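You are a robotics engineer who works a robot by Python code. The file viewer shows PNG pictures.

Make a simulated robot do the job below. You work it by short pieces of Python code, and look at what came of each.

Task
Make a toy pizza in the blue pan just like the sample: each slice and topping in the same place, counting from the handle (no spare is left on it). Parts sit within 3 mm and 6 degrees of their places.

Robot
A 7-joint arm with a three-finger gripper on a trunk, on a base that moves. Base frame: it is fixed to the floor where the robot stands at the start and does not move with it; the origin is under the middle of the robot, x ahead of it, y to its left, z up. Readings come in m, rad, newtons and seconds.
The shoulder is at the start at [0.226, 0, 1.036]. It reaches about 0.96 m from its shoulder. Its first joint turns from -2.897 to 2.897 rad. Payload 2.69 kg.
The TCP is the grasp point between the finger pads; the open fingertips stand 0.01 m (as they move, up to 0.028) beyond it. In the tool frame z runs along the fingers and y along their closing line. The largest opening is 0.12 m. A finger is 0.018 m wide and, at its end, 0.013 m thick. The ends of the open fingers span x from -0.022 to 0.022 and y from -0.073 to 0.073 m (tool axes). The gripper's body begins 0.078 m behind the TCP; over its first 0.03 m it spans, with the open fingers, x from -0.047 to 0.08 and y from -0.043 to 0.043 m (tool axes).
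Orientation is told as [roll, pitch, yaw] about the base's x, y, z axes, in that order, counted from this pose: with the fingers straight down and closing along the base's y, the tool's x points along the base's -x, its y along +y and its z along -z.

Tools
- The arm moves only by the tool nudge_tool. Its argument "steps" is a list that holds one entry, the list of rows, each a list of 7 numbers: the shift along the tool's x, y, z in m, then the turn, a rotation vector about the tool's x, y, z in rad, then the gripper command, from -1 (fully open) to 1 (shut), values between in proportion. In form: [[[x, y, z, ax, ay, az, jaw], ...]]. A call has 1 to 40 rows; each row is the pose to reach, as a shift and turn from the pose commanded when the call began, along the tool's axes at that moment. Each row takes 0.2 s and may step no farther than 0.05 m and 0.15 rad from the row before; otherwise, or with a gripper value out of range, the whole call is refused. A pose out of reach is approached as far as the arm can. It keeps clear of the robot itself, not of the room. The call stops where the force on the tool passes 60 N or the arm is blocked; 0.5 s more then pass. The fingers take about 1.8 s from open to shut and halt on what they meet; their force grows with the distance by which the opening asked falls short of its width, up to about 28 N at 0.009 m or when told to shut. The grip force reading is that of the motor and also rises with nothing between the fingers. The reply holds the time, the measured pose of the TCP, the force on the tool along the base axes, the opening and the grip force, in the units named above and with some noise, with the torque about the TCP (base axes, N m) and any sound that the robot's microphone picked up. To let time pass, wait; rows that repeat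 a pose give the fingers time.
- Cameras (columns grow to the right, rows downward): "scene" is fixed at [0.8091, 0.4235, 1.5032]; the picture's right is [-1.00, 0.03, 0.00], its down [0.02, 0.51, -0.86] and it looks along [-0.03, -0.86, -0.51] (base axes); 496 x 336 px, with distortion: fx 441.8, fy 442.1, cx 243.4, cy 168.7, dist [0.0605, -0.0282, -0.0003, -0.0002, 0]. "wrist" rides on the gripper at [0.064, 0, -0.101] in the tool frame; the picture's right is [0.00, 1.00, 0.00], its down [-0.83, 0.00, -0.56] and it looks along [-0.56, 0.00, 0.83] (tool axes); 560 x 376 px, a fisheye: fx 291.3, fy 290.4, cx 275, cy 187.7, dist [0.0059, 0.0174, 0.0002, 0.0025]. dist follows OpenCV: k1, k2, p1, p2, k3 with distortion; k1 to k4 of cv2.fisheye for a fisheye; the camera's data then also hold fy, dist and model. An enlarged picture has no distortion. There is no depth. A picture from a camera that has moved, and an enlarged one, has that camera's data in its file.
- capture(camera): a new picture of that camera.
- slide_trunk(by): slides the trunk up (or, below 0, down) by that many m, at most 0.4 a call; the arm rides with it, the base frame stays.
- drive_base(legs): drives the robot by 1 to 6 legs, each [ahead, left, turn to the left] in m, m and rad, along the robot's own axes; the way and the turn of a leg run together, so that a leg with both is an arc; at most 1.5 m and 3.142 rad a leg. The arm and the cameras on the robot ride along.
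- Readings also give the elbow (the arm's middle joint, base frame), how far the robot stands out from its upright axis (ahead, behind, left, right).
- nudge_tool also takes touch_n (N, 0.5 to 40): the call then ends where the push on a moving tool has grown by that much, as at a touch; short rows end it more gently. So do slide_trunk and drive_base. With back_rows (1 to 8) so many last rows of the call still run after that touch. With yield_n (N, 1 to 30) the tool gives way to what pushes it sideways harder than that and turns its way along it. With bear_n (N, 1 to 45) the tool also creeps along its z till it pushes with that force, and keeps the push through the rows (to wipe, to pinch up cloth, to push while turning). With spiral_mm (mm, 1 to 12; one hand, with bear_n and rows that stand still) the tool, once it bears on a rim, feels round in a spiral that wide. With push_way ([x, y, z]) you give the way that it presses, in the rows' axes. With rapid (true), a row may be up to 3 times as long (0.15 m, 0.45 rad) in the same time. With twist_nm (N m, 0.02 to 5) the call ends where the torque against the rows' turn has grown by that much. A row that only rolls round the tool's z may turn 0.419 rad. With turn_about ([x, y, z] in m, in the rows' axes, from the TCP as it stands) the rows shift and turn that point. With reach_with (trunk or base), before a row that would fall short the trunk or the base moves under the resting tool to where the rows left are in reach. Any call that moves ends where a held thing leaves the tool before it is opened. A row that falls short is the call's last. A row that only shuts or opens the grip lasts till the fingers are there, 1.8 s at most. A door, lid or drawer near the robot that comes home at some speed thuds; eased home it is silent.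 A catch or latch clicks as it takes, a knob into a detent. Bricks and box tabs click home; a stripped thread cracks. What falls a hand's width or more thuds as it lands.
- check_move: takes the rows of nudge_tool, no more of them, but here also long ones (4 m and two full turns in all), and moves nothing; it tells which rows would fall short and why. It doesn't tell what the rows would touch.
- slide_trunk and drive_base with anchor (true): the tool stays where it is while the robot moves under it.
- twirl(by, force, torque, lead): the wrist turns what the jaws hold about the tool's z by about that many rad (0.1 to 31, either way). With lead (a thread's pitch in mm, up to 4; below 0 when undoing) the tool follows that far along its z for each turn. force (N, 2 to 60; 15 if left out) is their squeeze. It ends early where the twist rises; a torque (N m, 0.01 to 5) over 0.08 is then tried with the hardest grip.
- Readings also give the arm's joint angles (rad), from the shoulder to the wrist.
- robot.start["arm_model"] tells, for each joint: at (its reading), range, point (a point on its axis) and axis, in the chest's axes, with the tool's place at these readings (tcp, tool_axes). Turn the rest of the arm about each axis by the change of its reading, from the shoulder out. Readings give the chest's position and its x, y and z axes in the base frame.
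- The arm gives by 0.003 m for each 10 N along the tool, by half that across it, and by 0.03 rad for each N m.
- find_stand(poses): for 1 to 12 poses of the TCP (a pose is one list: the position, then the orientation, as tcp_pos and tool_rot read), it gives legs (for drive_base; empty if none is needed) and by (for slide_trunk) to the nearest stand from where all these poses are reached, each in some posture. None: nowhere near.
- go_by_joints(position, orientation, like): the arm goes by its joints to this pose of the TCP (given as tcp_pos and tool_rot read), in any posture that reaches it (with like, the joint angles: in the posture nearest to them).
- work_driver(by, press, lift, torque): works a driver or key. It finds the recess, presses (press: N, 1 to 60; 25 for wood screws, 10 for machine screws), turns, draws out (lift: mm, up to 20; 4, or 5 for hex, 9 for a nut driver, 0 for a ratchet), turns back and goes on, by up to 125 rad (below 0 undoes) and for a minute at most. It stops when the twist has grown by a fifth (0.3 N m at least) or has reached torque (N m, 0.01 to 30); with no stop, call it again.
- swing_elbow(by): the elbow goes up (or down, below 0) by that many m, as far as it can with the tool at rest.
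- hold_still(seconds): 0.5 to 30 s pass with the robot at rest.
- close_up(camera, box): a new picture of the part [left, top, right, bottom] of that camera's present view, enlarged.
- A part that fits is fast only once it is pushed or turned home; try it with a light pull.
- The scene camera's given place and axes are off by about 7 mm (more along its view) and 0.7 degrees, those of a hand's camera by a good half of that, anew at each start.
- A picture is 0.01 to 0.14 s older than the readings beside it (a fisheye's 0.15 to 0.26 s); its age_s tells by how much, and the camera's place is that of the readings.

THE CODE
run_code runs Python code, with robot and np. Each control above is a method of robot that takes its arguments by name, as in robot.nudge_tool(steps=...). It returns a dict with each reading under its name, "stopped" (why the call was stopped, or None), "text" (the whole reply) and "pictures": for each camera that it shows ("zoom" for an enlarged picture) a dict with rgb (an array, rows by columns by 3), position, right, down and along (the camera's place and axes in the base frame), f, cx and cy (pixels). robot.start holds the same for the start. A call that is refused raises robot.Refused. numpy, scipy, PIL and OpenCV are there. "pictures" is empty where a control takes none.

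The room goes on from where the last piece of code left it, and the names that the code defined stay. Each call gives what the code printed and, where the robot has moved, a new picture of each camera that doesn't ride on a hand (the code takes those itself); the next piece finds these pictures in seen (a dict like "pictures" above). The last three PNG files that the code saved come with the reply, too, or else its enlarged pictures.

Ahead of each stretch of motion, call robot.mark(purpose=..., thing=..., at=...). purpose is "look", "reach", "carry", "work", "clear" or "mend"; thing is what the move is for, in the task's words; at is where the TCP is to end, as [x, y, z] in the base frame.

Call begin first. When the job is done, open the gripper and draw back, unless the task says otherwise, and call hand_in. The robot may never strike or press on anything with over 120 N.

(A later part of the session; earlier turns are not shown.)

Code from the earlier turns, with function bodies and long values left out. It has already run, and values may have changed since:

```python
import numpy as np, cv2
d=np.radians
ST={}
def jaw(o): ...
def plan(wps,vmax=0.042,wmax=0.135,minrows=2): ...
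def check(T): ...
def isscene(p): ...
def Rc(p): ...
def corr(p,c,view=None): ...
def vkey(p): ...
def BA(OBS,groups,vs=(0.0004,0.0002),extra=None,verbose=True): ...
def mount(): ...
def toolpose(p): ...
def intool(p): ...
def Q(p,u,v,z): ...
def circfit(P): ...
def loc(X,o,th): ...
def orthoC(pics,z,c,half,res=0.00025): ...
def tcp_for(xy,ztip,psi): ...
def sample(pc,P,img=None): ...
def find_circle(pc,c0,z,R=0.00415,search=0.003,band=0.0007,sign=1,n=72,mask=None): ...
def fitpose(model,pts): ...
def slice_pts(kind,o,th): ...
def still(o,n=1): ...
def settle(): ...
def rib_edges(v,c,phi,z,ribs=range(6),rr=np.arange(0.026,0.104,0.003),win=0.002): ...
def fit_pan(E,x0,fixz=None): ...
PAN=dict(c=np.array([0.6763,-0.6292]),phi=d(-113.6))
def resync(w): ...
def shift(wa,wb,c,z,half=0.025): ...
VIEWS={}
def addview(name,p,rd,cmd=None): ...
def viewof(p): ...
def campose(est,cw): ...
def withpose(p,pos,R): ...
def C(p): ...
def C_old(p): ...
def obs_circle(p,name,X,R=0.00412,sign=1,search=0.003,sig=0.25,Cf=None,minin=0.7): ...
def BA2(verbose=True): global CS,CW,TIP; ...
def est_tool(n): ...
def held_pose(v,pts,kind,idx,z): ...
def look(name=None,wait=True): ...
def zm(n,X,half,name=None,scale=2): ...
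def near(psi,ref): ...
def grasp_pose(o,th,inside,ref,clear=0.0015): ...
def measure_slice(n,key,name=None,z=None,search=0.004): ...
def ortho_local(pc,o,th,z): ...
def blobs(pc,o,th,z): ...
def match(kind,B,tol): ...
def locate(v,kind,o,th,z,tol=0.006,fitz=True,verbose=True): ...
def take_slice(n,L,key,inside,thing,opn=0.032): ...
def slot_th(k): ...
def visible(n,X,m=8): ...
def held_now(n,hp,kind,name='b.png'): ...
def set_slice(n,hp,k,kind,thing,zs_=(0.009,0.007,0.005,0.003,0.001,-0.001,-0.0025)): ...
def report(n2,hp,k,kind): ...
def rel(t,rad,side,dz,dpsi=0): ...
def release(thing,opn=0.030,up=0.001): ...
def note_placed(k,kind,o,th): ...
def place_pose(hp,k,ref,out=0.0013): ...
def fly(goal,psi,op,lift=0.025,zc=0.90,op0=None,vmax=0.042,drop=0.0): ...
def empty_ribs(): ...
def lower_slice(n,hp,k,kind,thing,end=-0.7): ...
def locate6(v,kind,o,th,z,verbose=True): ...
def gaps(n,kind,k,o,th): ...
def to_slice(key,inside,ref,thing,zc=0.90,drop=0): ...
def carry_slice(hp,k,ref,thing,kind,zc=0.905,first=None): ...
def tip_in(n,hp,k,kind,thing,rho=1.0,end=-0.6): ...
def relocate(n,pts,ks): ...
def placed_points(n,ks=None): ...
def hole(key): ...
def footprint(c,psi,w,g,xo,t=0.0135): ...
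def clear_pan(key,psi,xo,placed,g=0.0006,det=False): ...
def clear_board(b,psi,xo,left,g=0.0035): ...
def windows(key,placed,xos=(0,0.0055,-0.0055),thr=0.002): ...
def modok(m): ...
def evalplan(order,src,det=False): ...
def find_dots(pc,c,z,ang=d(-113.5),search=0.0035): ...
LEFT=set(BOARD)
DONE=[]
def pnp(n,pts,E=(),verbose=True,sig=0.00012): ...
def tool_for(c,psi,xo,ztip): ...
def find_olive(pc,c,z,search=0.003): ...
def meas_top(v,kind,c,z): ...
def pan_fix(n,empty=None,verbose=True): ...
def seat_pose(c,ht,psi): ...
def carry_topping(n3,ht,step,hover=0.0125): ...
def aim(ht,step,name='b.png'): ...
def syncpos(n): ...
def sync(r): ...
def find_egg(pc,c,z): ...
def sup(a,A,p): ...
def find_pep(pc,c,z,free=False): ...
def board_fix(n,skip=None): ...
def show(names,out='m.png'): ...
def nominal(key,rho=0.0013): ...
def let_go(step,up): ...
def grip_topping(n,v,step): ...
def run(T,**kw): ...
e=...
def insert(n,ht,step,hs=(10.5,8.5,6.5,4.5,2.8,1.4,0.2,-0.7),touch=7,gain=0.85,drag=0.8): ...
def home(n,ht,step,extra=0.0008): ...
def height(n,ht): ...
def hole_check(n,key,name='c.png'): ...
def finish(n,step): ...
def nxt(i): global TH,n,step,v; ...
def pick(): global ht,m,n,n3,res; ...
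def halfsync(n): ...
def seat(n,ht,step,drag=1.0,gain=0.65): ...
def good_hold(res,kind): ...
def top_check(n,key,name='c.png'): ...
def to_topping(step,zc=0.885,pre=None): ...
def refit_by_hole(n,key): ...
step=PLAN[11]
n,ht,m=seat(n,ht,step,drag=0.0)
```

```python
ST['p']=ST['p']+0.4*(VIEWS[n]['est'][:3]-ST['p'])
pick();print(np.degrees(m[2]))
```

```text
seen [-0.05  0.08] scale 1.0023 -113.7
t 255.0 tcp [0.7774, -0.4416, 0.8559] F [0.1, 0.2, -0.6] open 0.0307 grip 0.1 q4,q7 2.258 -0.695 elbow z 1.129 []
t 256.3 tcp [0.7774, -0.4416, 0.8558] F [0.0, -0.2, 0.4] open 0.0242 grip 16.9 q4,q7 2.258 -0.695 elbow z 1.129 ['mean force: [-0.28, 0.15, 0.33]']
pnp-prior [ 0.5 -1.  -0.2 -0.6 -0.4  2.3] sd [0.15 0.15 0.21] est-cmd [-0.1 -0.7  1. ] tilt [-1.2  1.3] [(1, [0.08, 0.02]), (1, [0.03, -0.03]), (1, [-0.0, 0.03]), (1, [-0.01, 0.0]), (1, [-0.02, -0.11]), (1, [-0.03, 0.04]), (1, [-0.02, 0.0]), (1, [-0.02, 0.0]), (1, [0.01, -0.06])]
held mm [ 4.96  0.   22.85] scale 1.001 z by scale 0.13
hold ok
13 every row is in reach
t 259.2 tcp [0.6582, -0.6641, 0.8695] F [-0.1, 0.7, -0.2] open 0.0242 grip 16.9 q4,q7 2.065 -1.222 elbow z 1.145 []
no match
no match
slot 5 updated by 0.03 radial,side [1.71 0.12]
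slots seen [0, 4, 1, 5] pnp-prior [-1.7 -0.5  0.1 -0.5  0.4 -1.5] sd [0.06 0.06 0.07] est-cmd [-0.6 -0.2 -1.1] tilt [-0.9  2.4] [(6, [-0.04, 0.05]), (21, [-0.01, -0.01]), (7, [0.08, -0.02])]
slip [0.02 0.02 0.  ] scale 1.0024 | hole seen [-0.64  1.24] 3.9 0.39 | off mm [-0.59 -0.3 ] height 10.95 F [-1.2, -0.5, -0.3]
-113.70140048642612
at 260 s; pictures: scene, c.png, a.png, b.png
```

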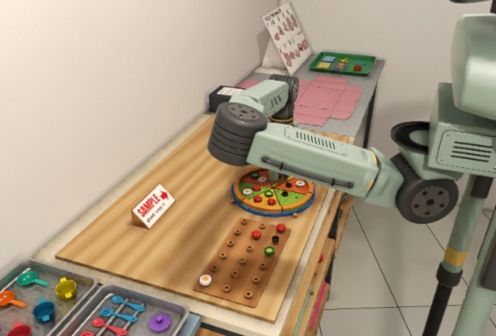

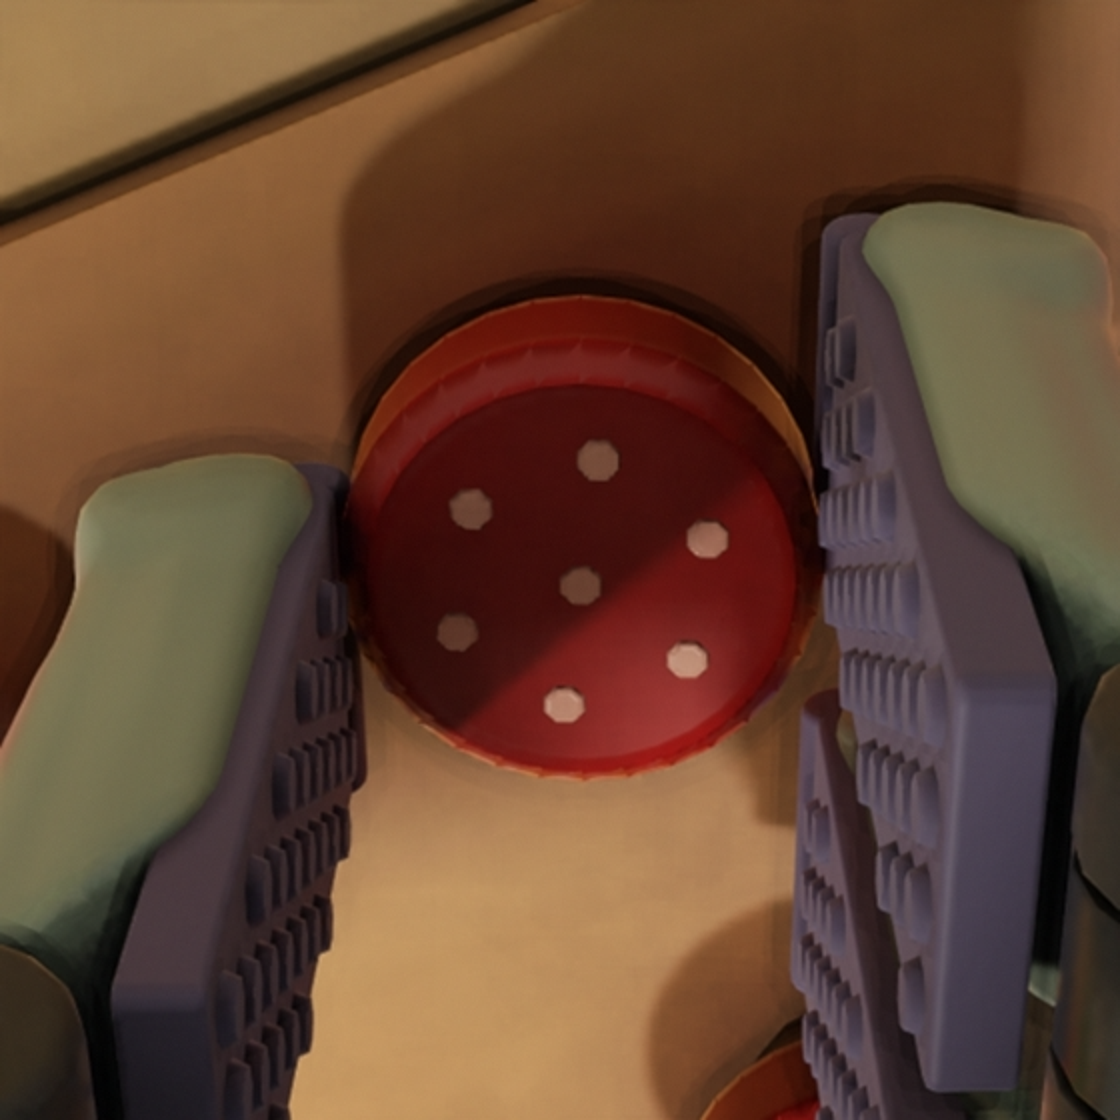

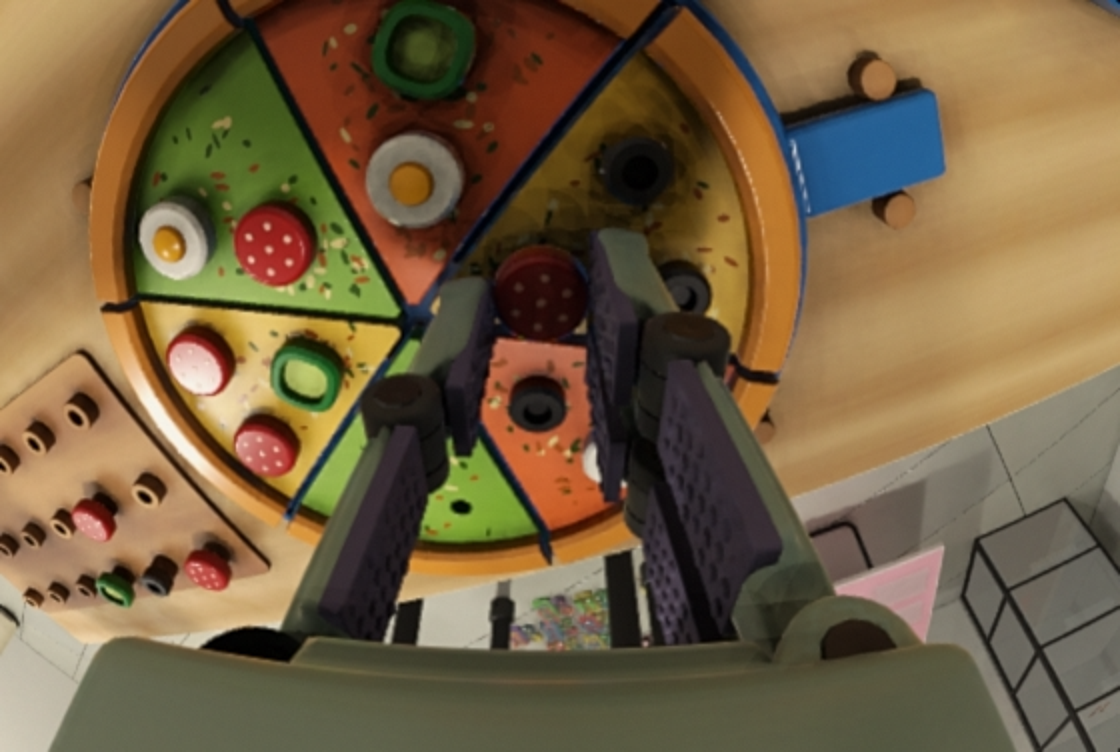

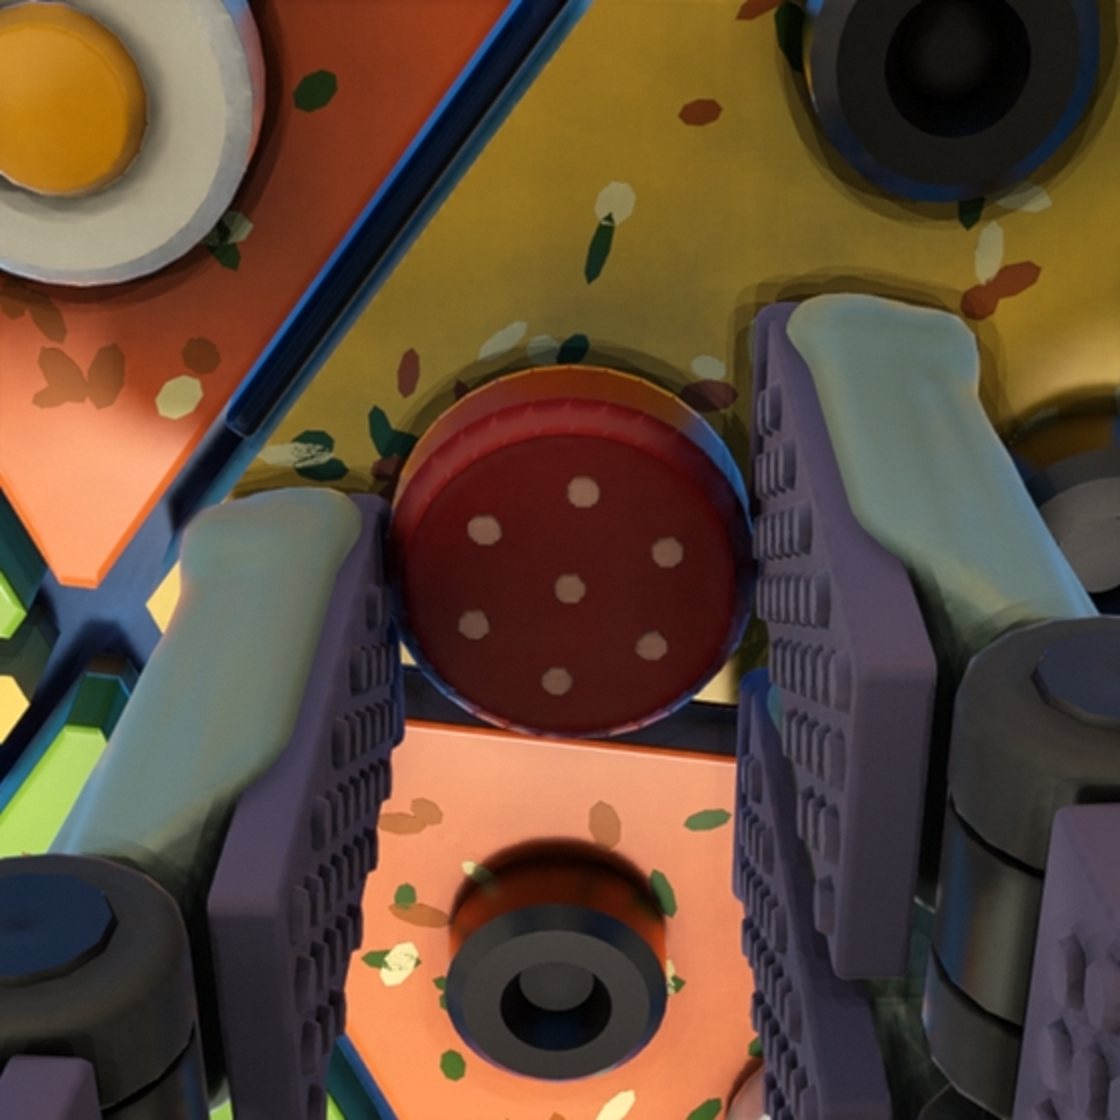

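```python
print((nominal(step[0])-hole(step[0]))*1e3);hole_check(n,(2,1))
n,ht,m=seat(n,ht,step,drag=0.7);print(np.degrees(m[2]))
```

```text
[-0.65469813  0.75462639]
(2, 1) seen-model [ 0.01 -0.12] r 4.15 inl 1.0
t 261.6 tcp [0.658, -0.6624, 0.8582] F [0.2, 0.6, 3.2] open 0.0242 grip 16.8 q4,q7 2.072 -1.227 elbow z 1.1401 []
drag [-0.46  0.53]
no match
slots seen [4, 1, 5] pnp-prior [-1.3 -0.8 -0.2 -0.7  0.  -0.7] sd [0.04 0.05 0.07] est-cmd [ 0.4 -0.5  1.3] tilt [-0.4  2.6] [(21, [-0.01, -0.01]), (8, [0.04, -0.01]), (12, [-0.01, 0.02])]
slip [-0.  0. -0.] scale 1.0038 | hole seen [1.01 0.05] 4.04 0.44 | off mm [-0.23 -0.04] height -0.44 F [0.9, -0.6, 3.5]
stopped: None
-113.74947730663976
at 262 s; pictures: scene, c.png, a.png, b.png
```

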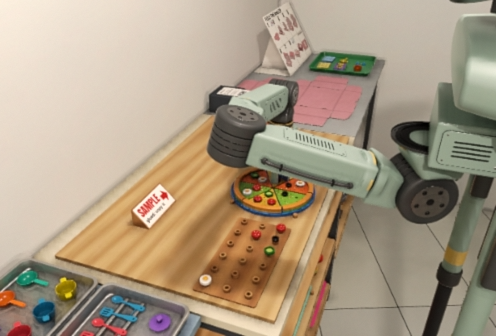

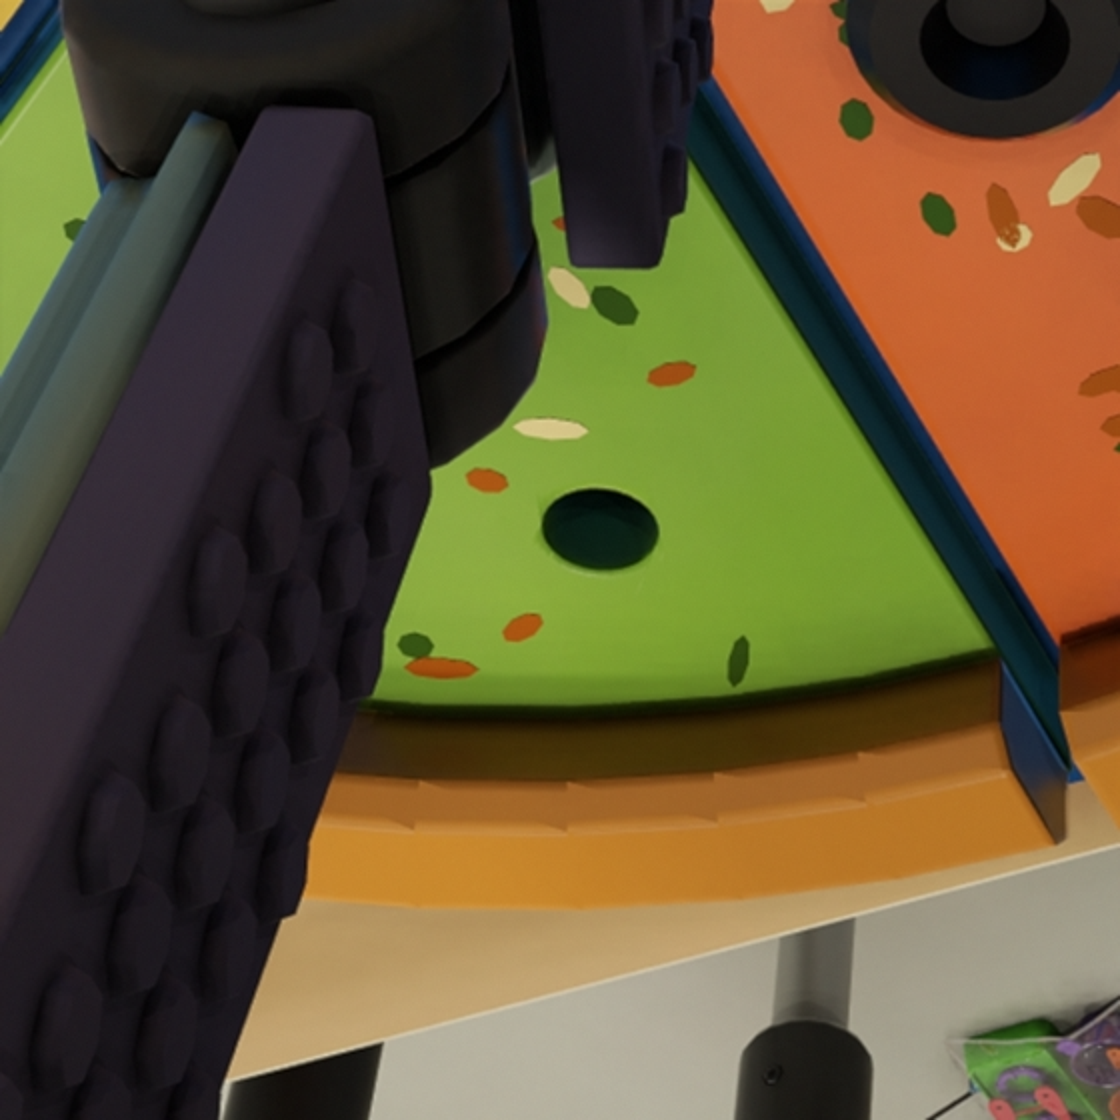

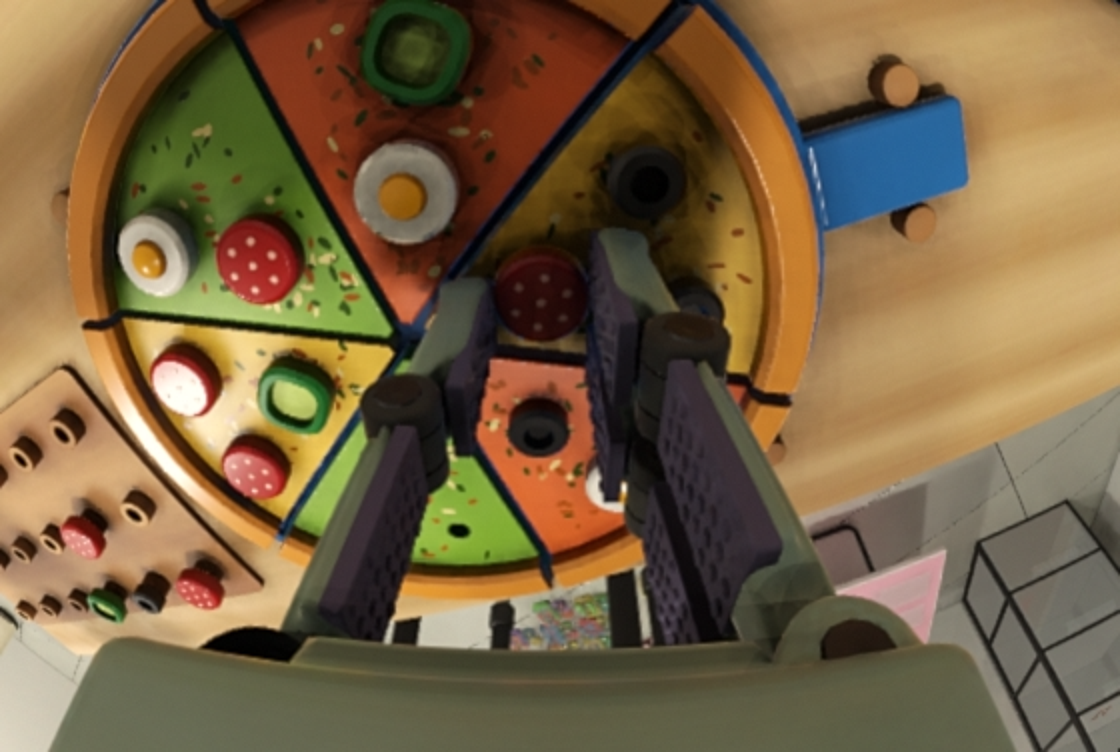

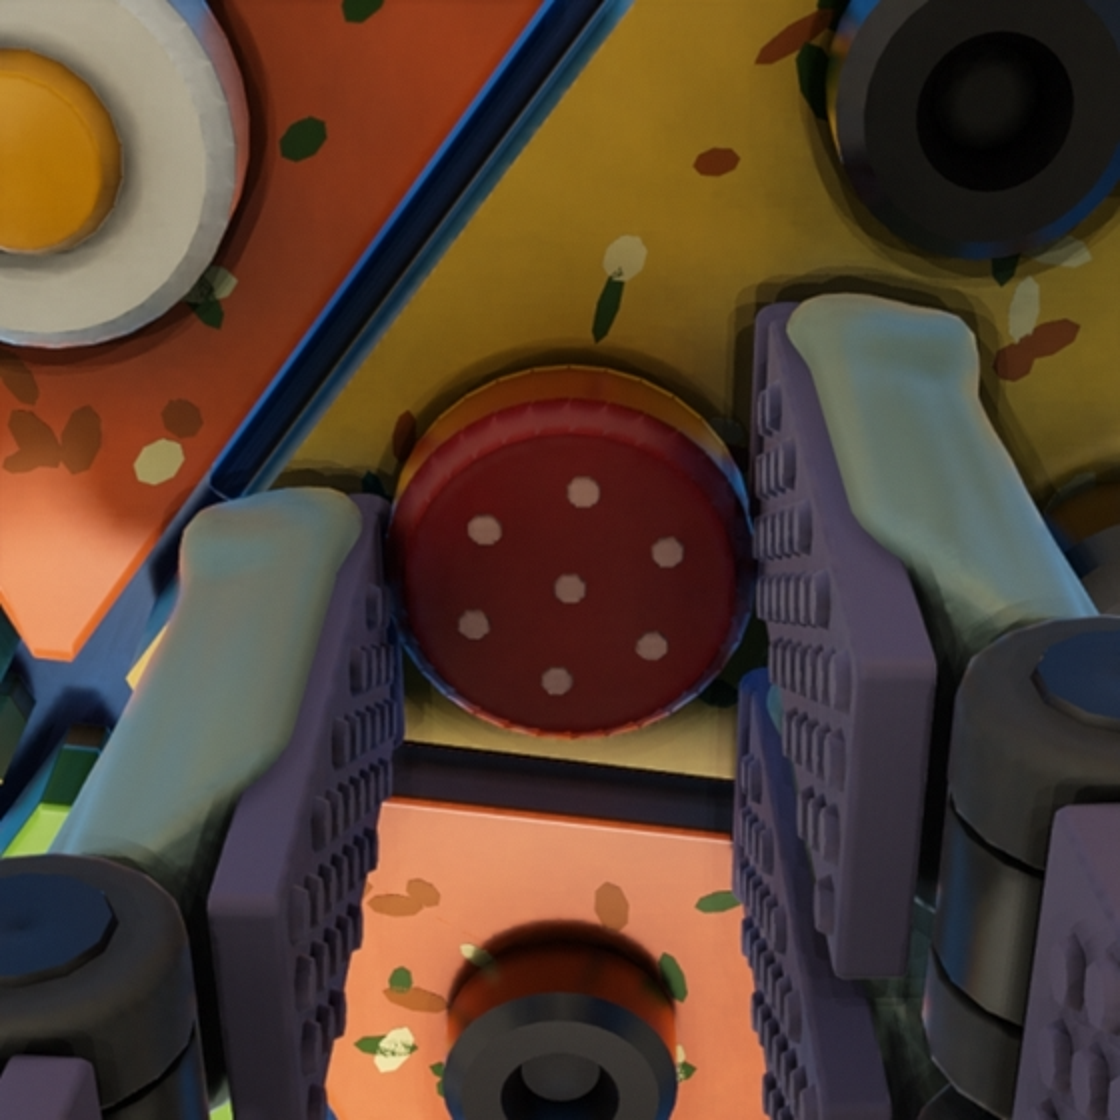

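```python
print([round(float(x)*1e3,1) for x in clear_pan((2,1),d(156.4),-0.0055,list(DONE)+[step[0]],det=True)],clear_board((1,4),d(156.4),-0.0055,LEFT))
nxt(13)
```

```text
[4.5, 67.4, 69.9, 98.4, 41.5, 5.1, 24.3, 12.2, 88.1, 75.8, 35.2, 106.6, 73.9, 48.0] 0.023413183419310025
t 262.8 tcp [0.6579, -0.6624, 0.8582] F [0.5, 0.1, -0.5] open 0.0285 grip 0.0 q4,q7 2.072 -1.227 elbow z 1.1401 []
((2, 1), 'sal', (1, 4), np.float64(156.4), np.float64(156.4), -0.0055, np.float64(23.8), np.float64(4.5))
8 every row is in reach
t 265.0 tcp [0.7431, -0.4302, 0.8692] F [0.2, 1.0, -0.4] open 0.0311 grip 0.2 q4,q7 2.365 -1.14 elbow z 1.1356 []
pnp-prior [-0.2 -0.8  0.4 -0.4  0.1  3.4] sd [0.11 0.11 0.2 ] est-cmd [ 0.5 -1.4 -0.5] tilt [-0.3  0.3] [(1, [0.09, 0.07]), (1, [0.0, 0.01]), (1, [-0.0, 0.05]), (1, [0.02, -0.19]), (1, [0.05, 0.01]), (1, [-0.04, -0.03]), (1, [-0.09, -0.0]), (1, [-0.01, 0.08]), (1, [0.05, -0.04]), (1, [-0.04, 0.0]), (1, [-0.03, -0.01]), (1, [-0.03, 0.01]), (1, [0.0, -0.01]), (1, [0.09, -0.0])]
(array([ 0.73800053, -0.42614614]), np.float64(1.0023890079969897), np.float64(-1.9806546416294835)) [ 0.73804405 -0.42621077]
at 266 s; pictures: scene, a.png, b.png
```

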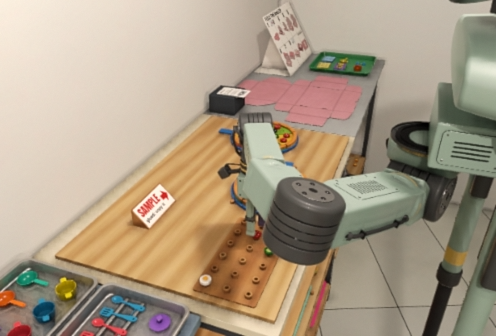

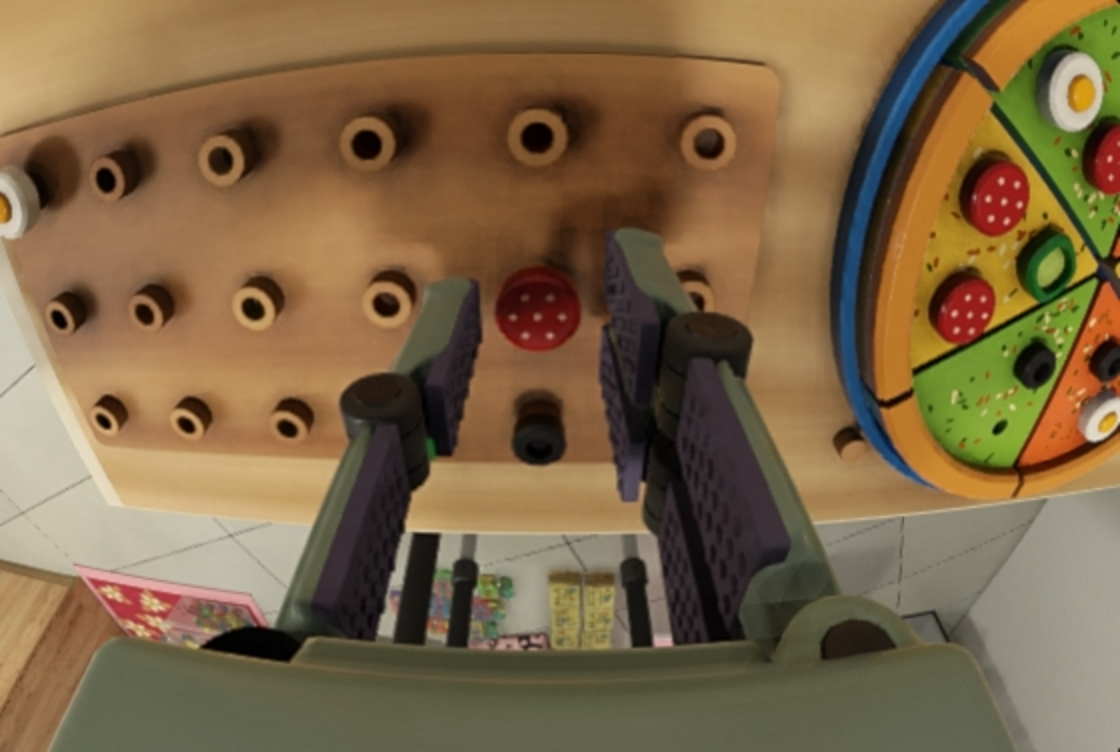

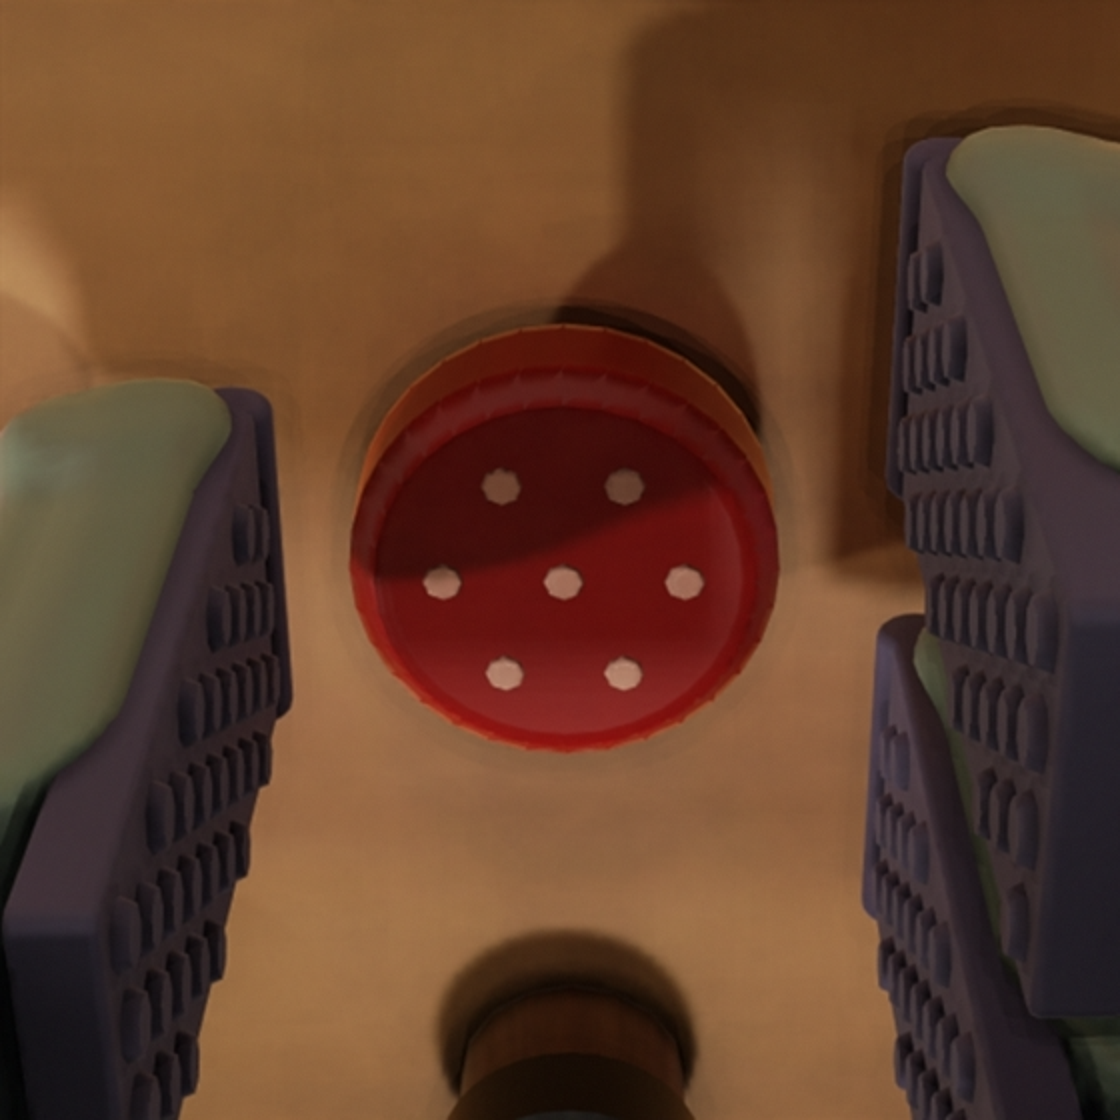

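```python
pick();print(np.degrees(m[2]))
```

```text
seen [-0.04  0.06] scale 1.0024 -113.5
t 266.7 tcp [0.7424, -0.4274, 0.854] F [1.0, -0.4, 0.7] open 0.0311 grip 0.2 q4,q7 2.379 -1.145 elbow z 1.129 []
t 267.9 tcp [0.7423, -0.4274, 0.854] F [-0.4, -0.8, -0.8] open 0.0243 grip 16.6 q4,q7 2.379 -1.147 elbow z 1.129 ['mean force: [0.1, -0.06, 0.02]']
pnp-prior [ 0.1 -1.5  0.4 -0.6  0.2  2.9] sd [0.11 0.11 0.2 ] est-cmd [-0.7  0.9  0.3] tilt [-0.1 -0.1] [(1, [0.09, 0.08]), (1, [-0.02, 0.02]), (1, [-0.0, 0.06]), (1, [0.0, -0.26]), (1, [0.05, 0.03]), (1, [-0.08, -0.01]), (1, [-0.04, 0.04]), (1, [-0.03, -0.02]), (1, [-0.03, -0.0]), (1, [-0.02, -0.06]), (1, [0.13, 0.01])]
held mm [-4.55e+00  1.00e-02  2.21e+01] scale 0.9998 z by scale -0.02
hold ok
12 every row is in reach
t 270.8 tcp [0.6239, -0.5812, 0.8688] F [0.3, -0.3, 0.4] open 0.0243 grip 16.6 q4,q7 2.346 -1.703 elbow z 1.1562 []
slot 0 updated by 0.17 radial,side [1.91 1.25]
slots seen [0, 1, 2] pnp-prior [-1.2 -1.7  0.3  0.7  0.1  0.3] sd [0.06 0.06 0.1 ] est-cmd [ 0.7 -1.1 -0.3] tilt [ 0.9 -0.2] [(16, [0.05, 0.02]), (21, [-0.03, -0.01])]
slip [ 0.01 -0.02 -0.  ] scale 1.0021 | hole seen [-1.88  0.05] 3.59 0.43 | off mm [ 0.74 -1.15] height 11.73 F [0.6, -0.2, -0.2]
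-113.74480761874925
at 271 s; pictures: scene, c.png, a.png, b.png
```

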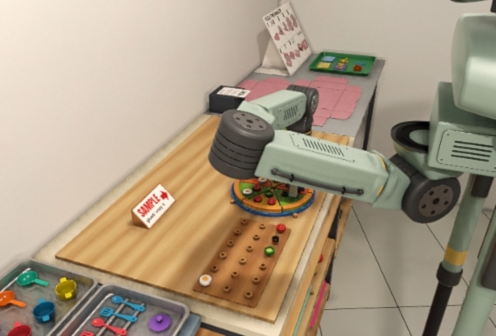

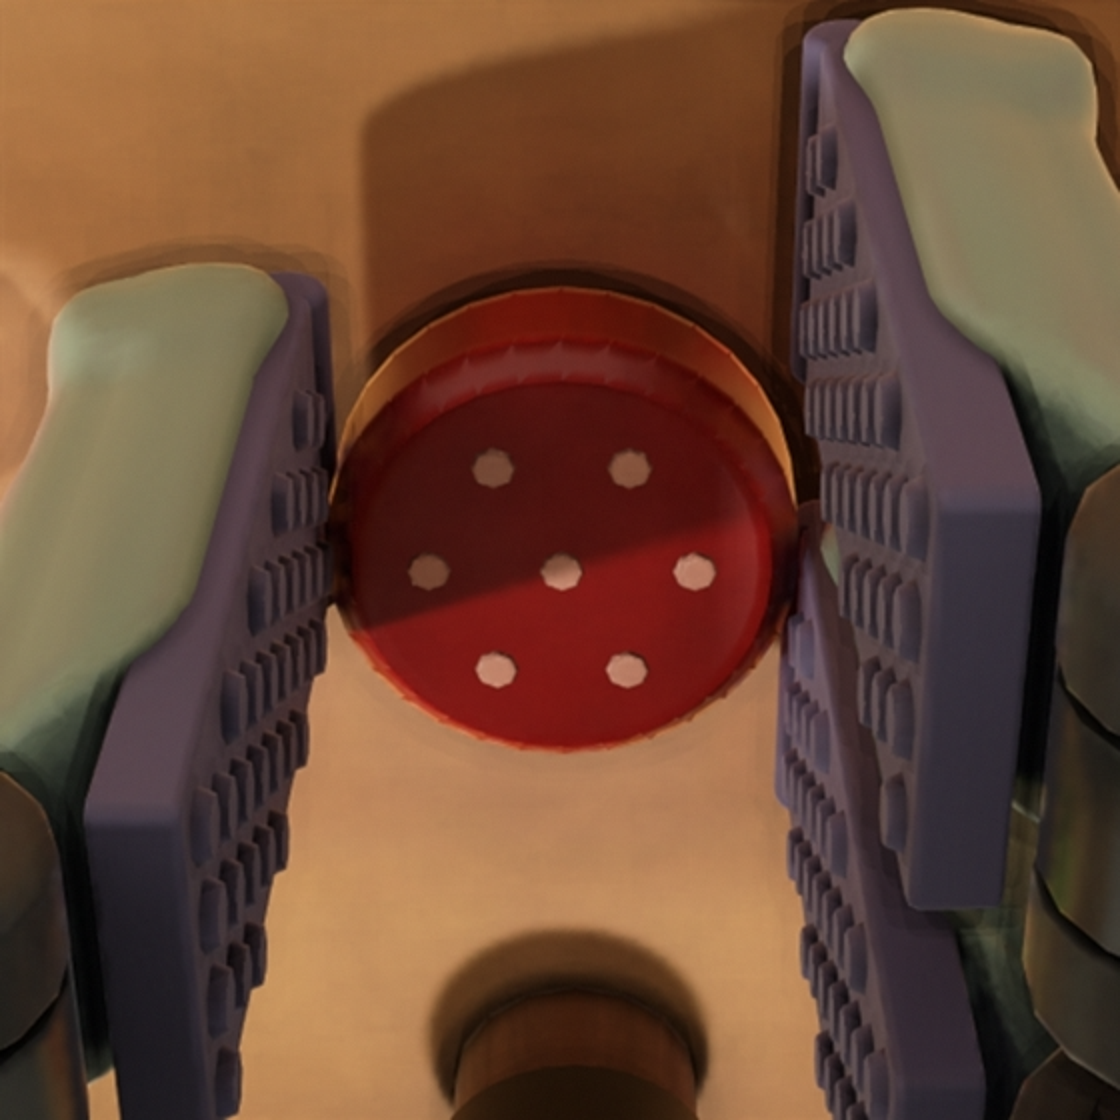

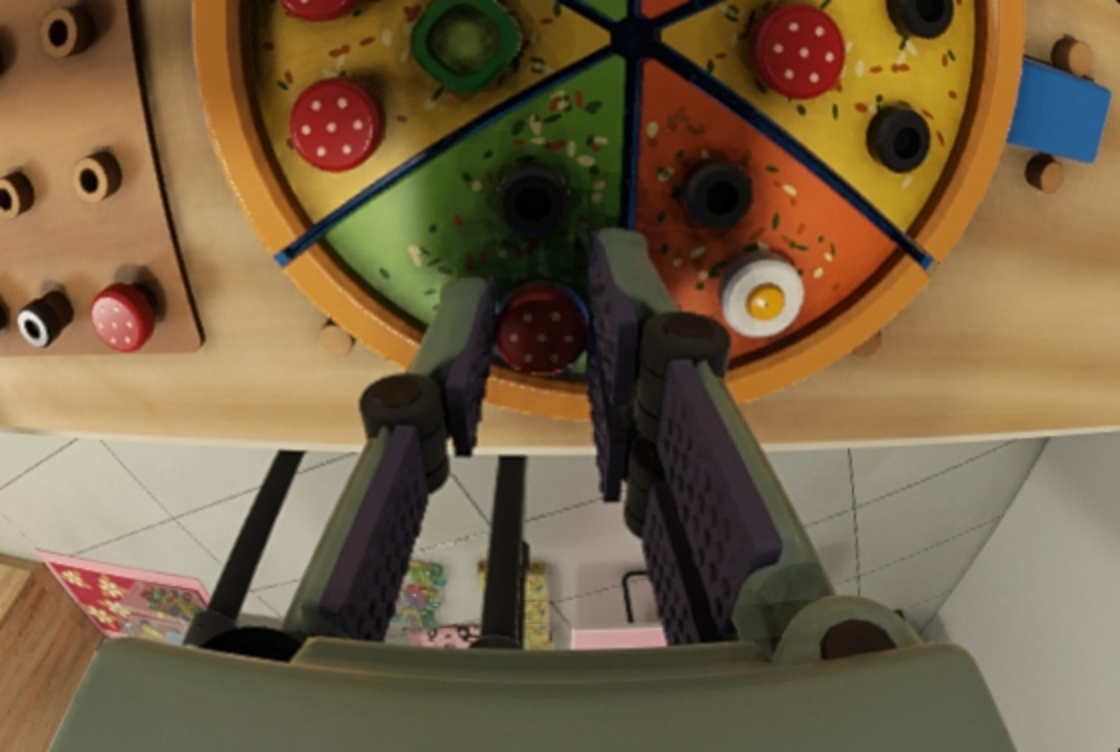

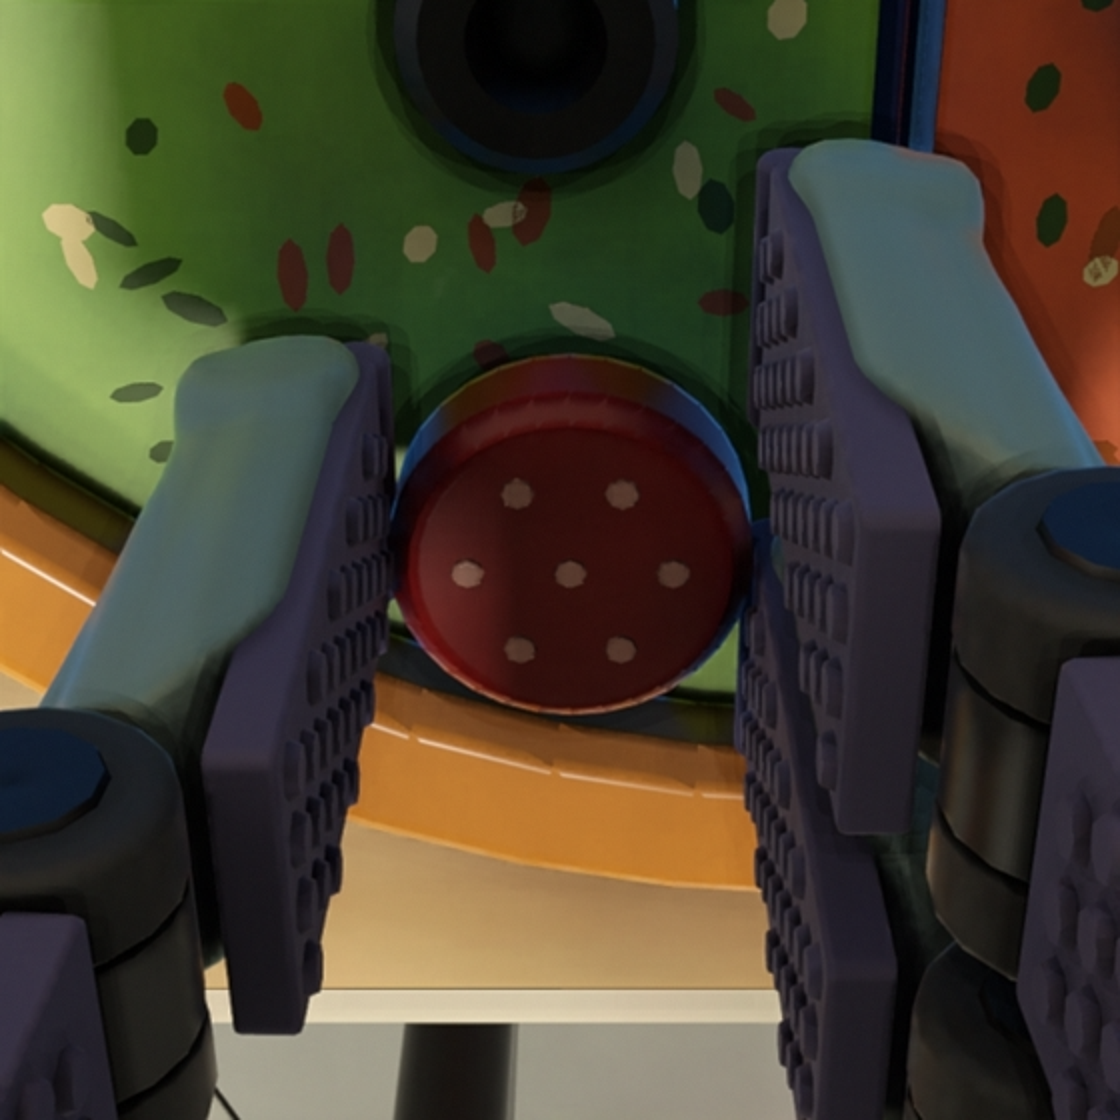

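```python
print((nominal(step[0])-hole(step[0]))*1e3)
n,ht,m=seat(n,ht,step,drag=0.6,gain=0.6);print(np.degrees(m[2]))
```

```text
[-0.19142993  1.05566524]
t 273.1 tcp [0.6224, -0.5803, 0.8582] F [-0.5, 0.4, 1.5] open 0.0243 grip 16.9 q4,q7 2.358 -1.714 elbow z 1.1509 []
drag [-0.11  0.63]
slot 2 updated by 0.17 radial,side [0.37 0.5 ]
slots seen [0, 1, 2] pnp-prior [-1.  -0.8 -0.1 -0.6 -0.  -0.1] sd [0.08 0.05 0.15] est-cmd [-0.6 -0.   1.1] tilt [-0.3 -0.6] [(7, [0.02, -0.03]), (16, [-0.01, 0.01])]
slip [ 0.    0.01 -0.  ] scale 1.0026 | hole seen [-0.18  1.34] 3.84 0.39 | off mm [-0.37  0.14] height -0.26 F [0.5, 0.5, 2.8]
stopped: None
-113.71907074187247
at 274 s; pictures: scene, a.png, b.png
```

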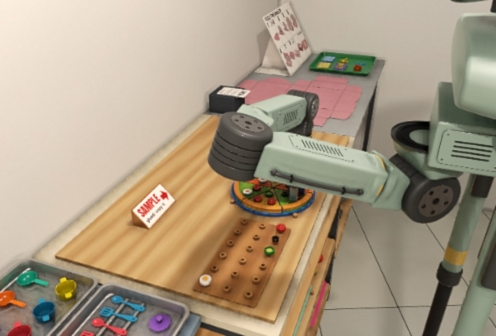

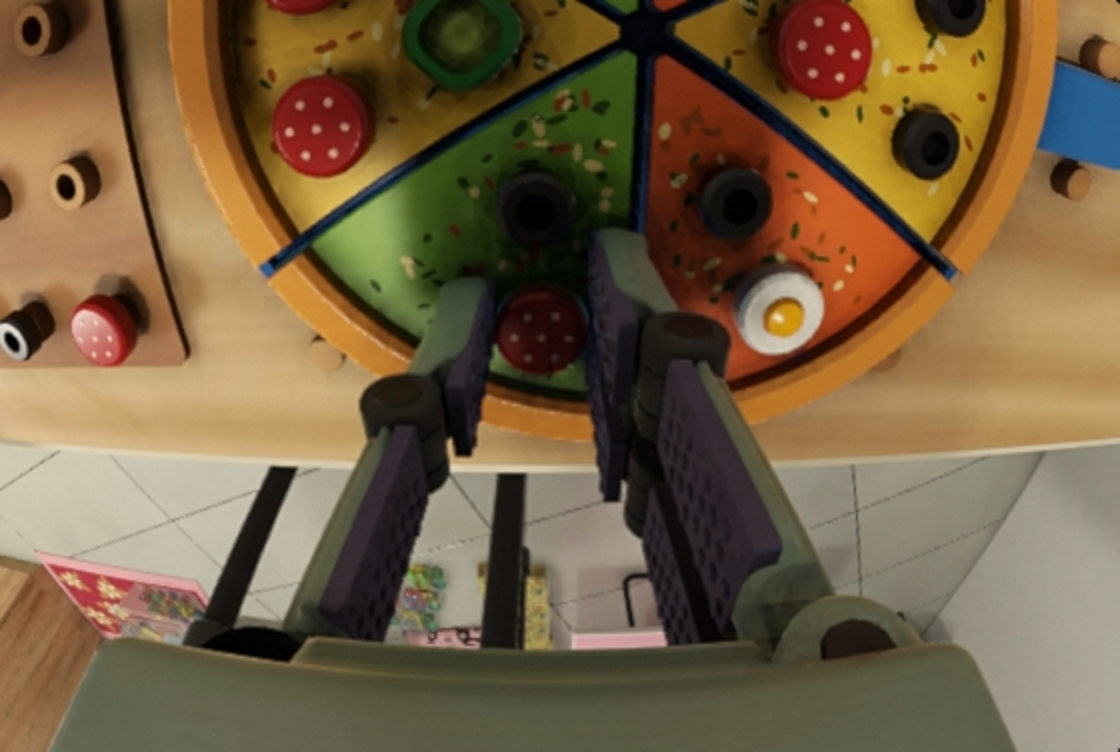

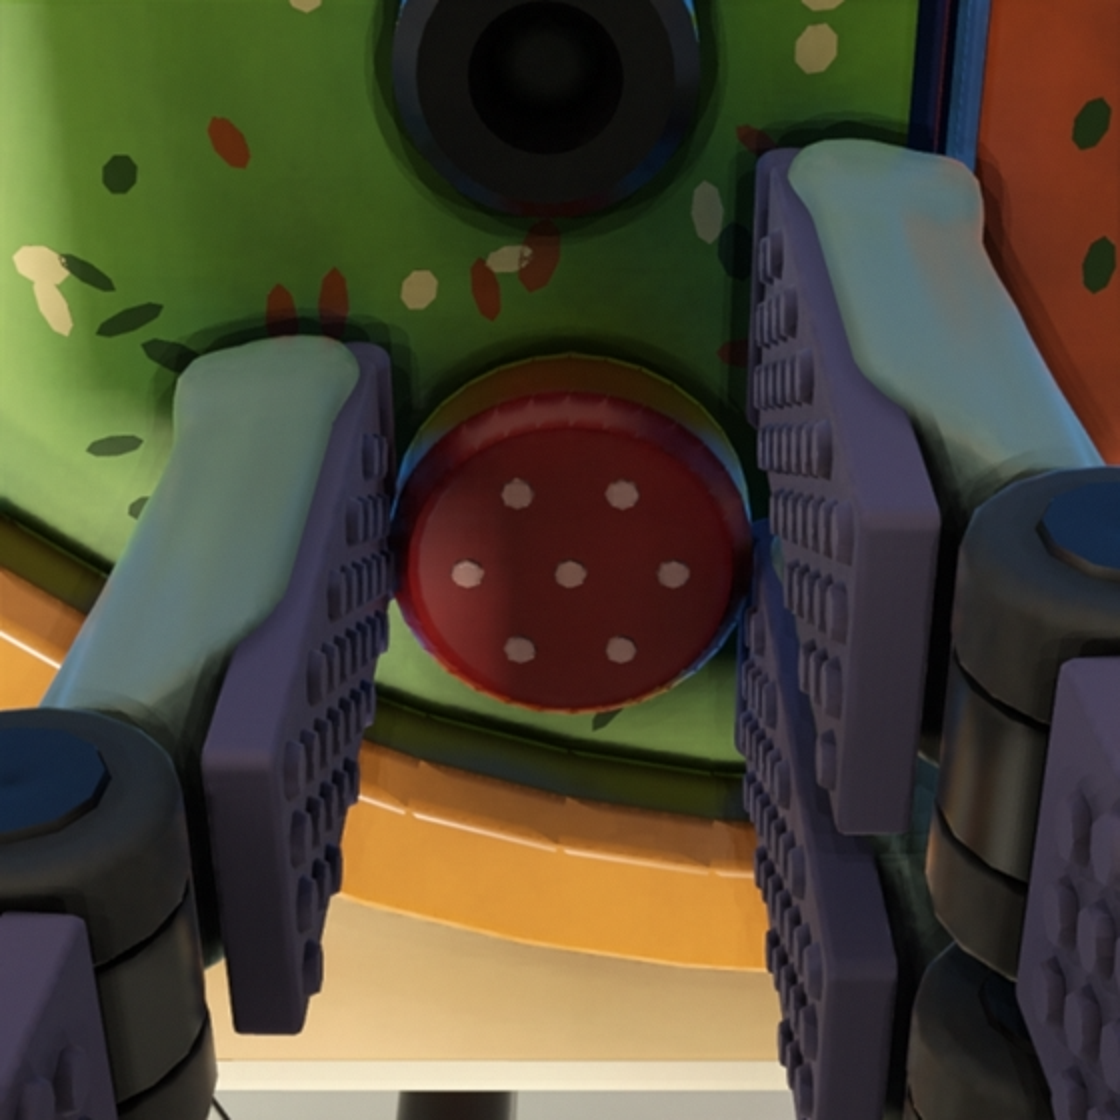

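```python
finish(n,step)
p0=ST['p'].copy();s0=ST['psi'];op=ST['open']
goal=np.r_[PAN['c']-0.051*e(s0)+0.02*e(d(-113.6)),0.98]
T=plan([(p0+[0,0,0.02],s0,op),(np.r_[p0[:2]+0.22*(goal-p0)[:2],p0[2]+0.06],s0,0.06),(goal,s0,0.12)],vmax=0.03)
c=check(T);print(len(T),c,T.round(3));assert 'every row' in c
robot.mark(purpose='clear',thing='pizza',at=list(map(float,goal)))
run(T)
n,w=look('a.png')
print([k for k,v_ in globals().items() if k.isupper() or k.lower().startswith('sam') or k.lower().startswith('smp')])
```

```text
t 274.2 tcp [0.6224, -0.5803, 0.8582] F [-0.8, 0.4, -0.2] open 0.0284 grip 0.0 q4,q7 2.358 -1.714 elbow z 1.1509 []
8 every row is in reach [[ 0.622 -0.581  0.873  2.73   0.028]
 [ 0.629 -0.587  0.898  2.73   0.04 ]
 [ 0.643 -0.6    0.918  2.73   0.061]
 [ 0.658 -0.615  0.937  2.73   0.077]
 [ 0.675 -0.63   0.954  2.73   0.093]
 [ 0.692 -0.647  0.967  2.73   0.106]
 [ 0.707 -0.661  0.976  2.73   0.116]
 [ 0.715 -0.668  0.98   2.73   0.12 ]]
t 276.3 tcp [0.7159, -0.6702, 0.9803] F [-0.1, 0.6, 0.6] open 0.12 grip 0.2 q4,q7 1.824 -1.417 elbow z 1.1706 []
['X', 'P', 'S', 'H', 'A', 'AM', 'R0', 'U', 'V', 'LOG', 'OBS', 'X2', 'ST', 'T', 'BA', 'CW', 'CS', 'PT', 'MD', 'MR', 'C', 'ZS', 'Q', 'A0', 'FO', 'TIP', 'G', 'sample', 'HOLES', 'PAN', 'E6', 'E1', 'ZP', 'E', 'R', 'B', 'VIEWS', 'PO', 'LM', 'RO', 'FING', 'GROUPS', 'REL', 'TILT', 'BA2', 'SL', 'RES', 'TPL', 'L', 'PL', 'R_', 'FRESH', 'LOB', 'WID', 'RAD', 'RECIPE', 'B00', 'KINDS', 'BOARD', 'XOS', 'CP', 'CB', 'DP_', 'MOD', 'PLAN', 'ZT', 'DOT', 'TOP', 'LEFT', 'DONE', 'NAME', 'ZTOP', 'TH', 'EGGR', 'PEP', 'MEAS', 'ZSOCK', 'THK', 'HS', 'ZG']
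at 277 s; pictures: scene, a.png
```

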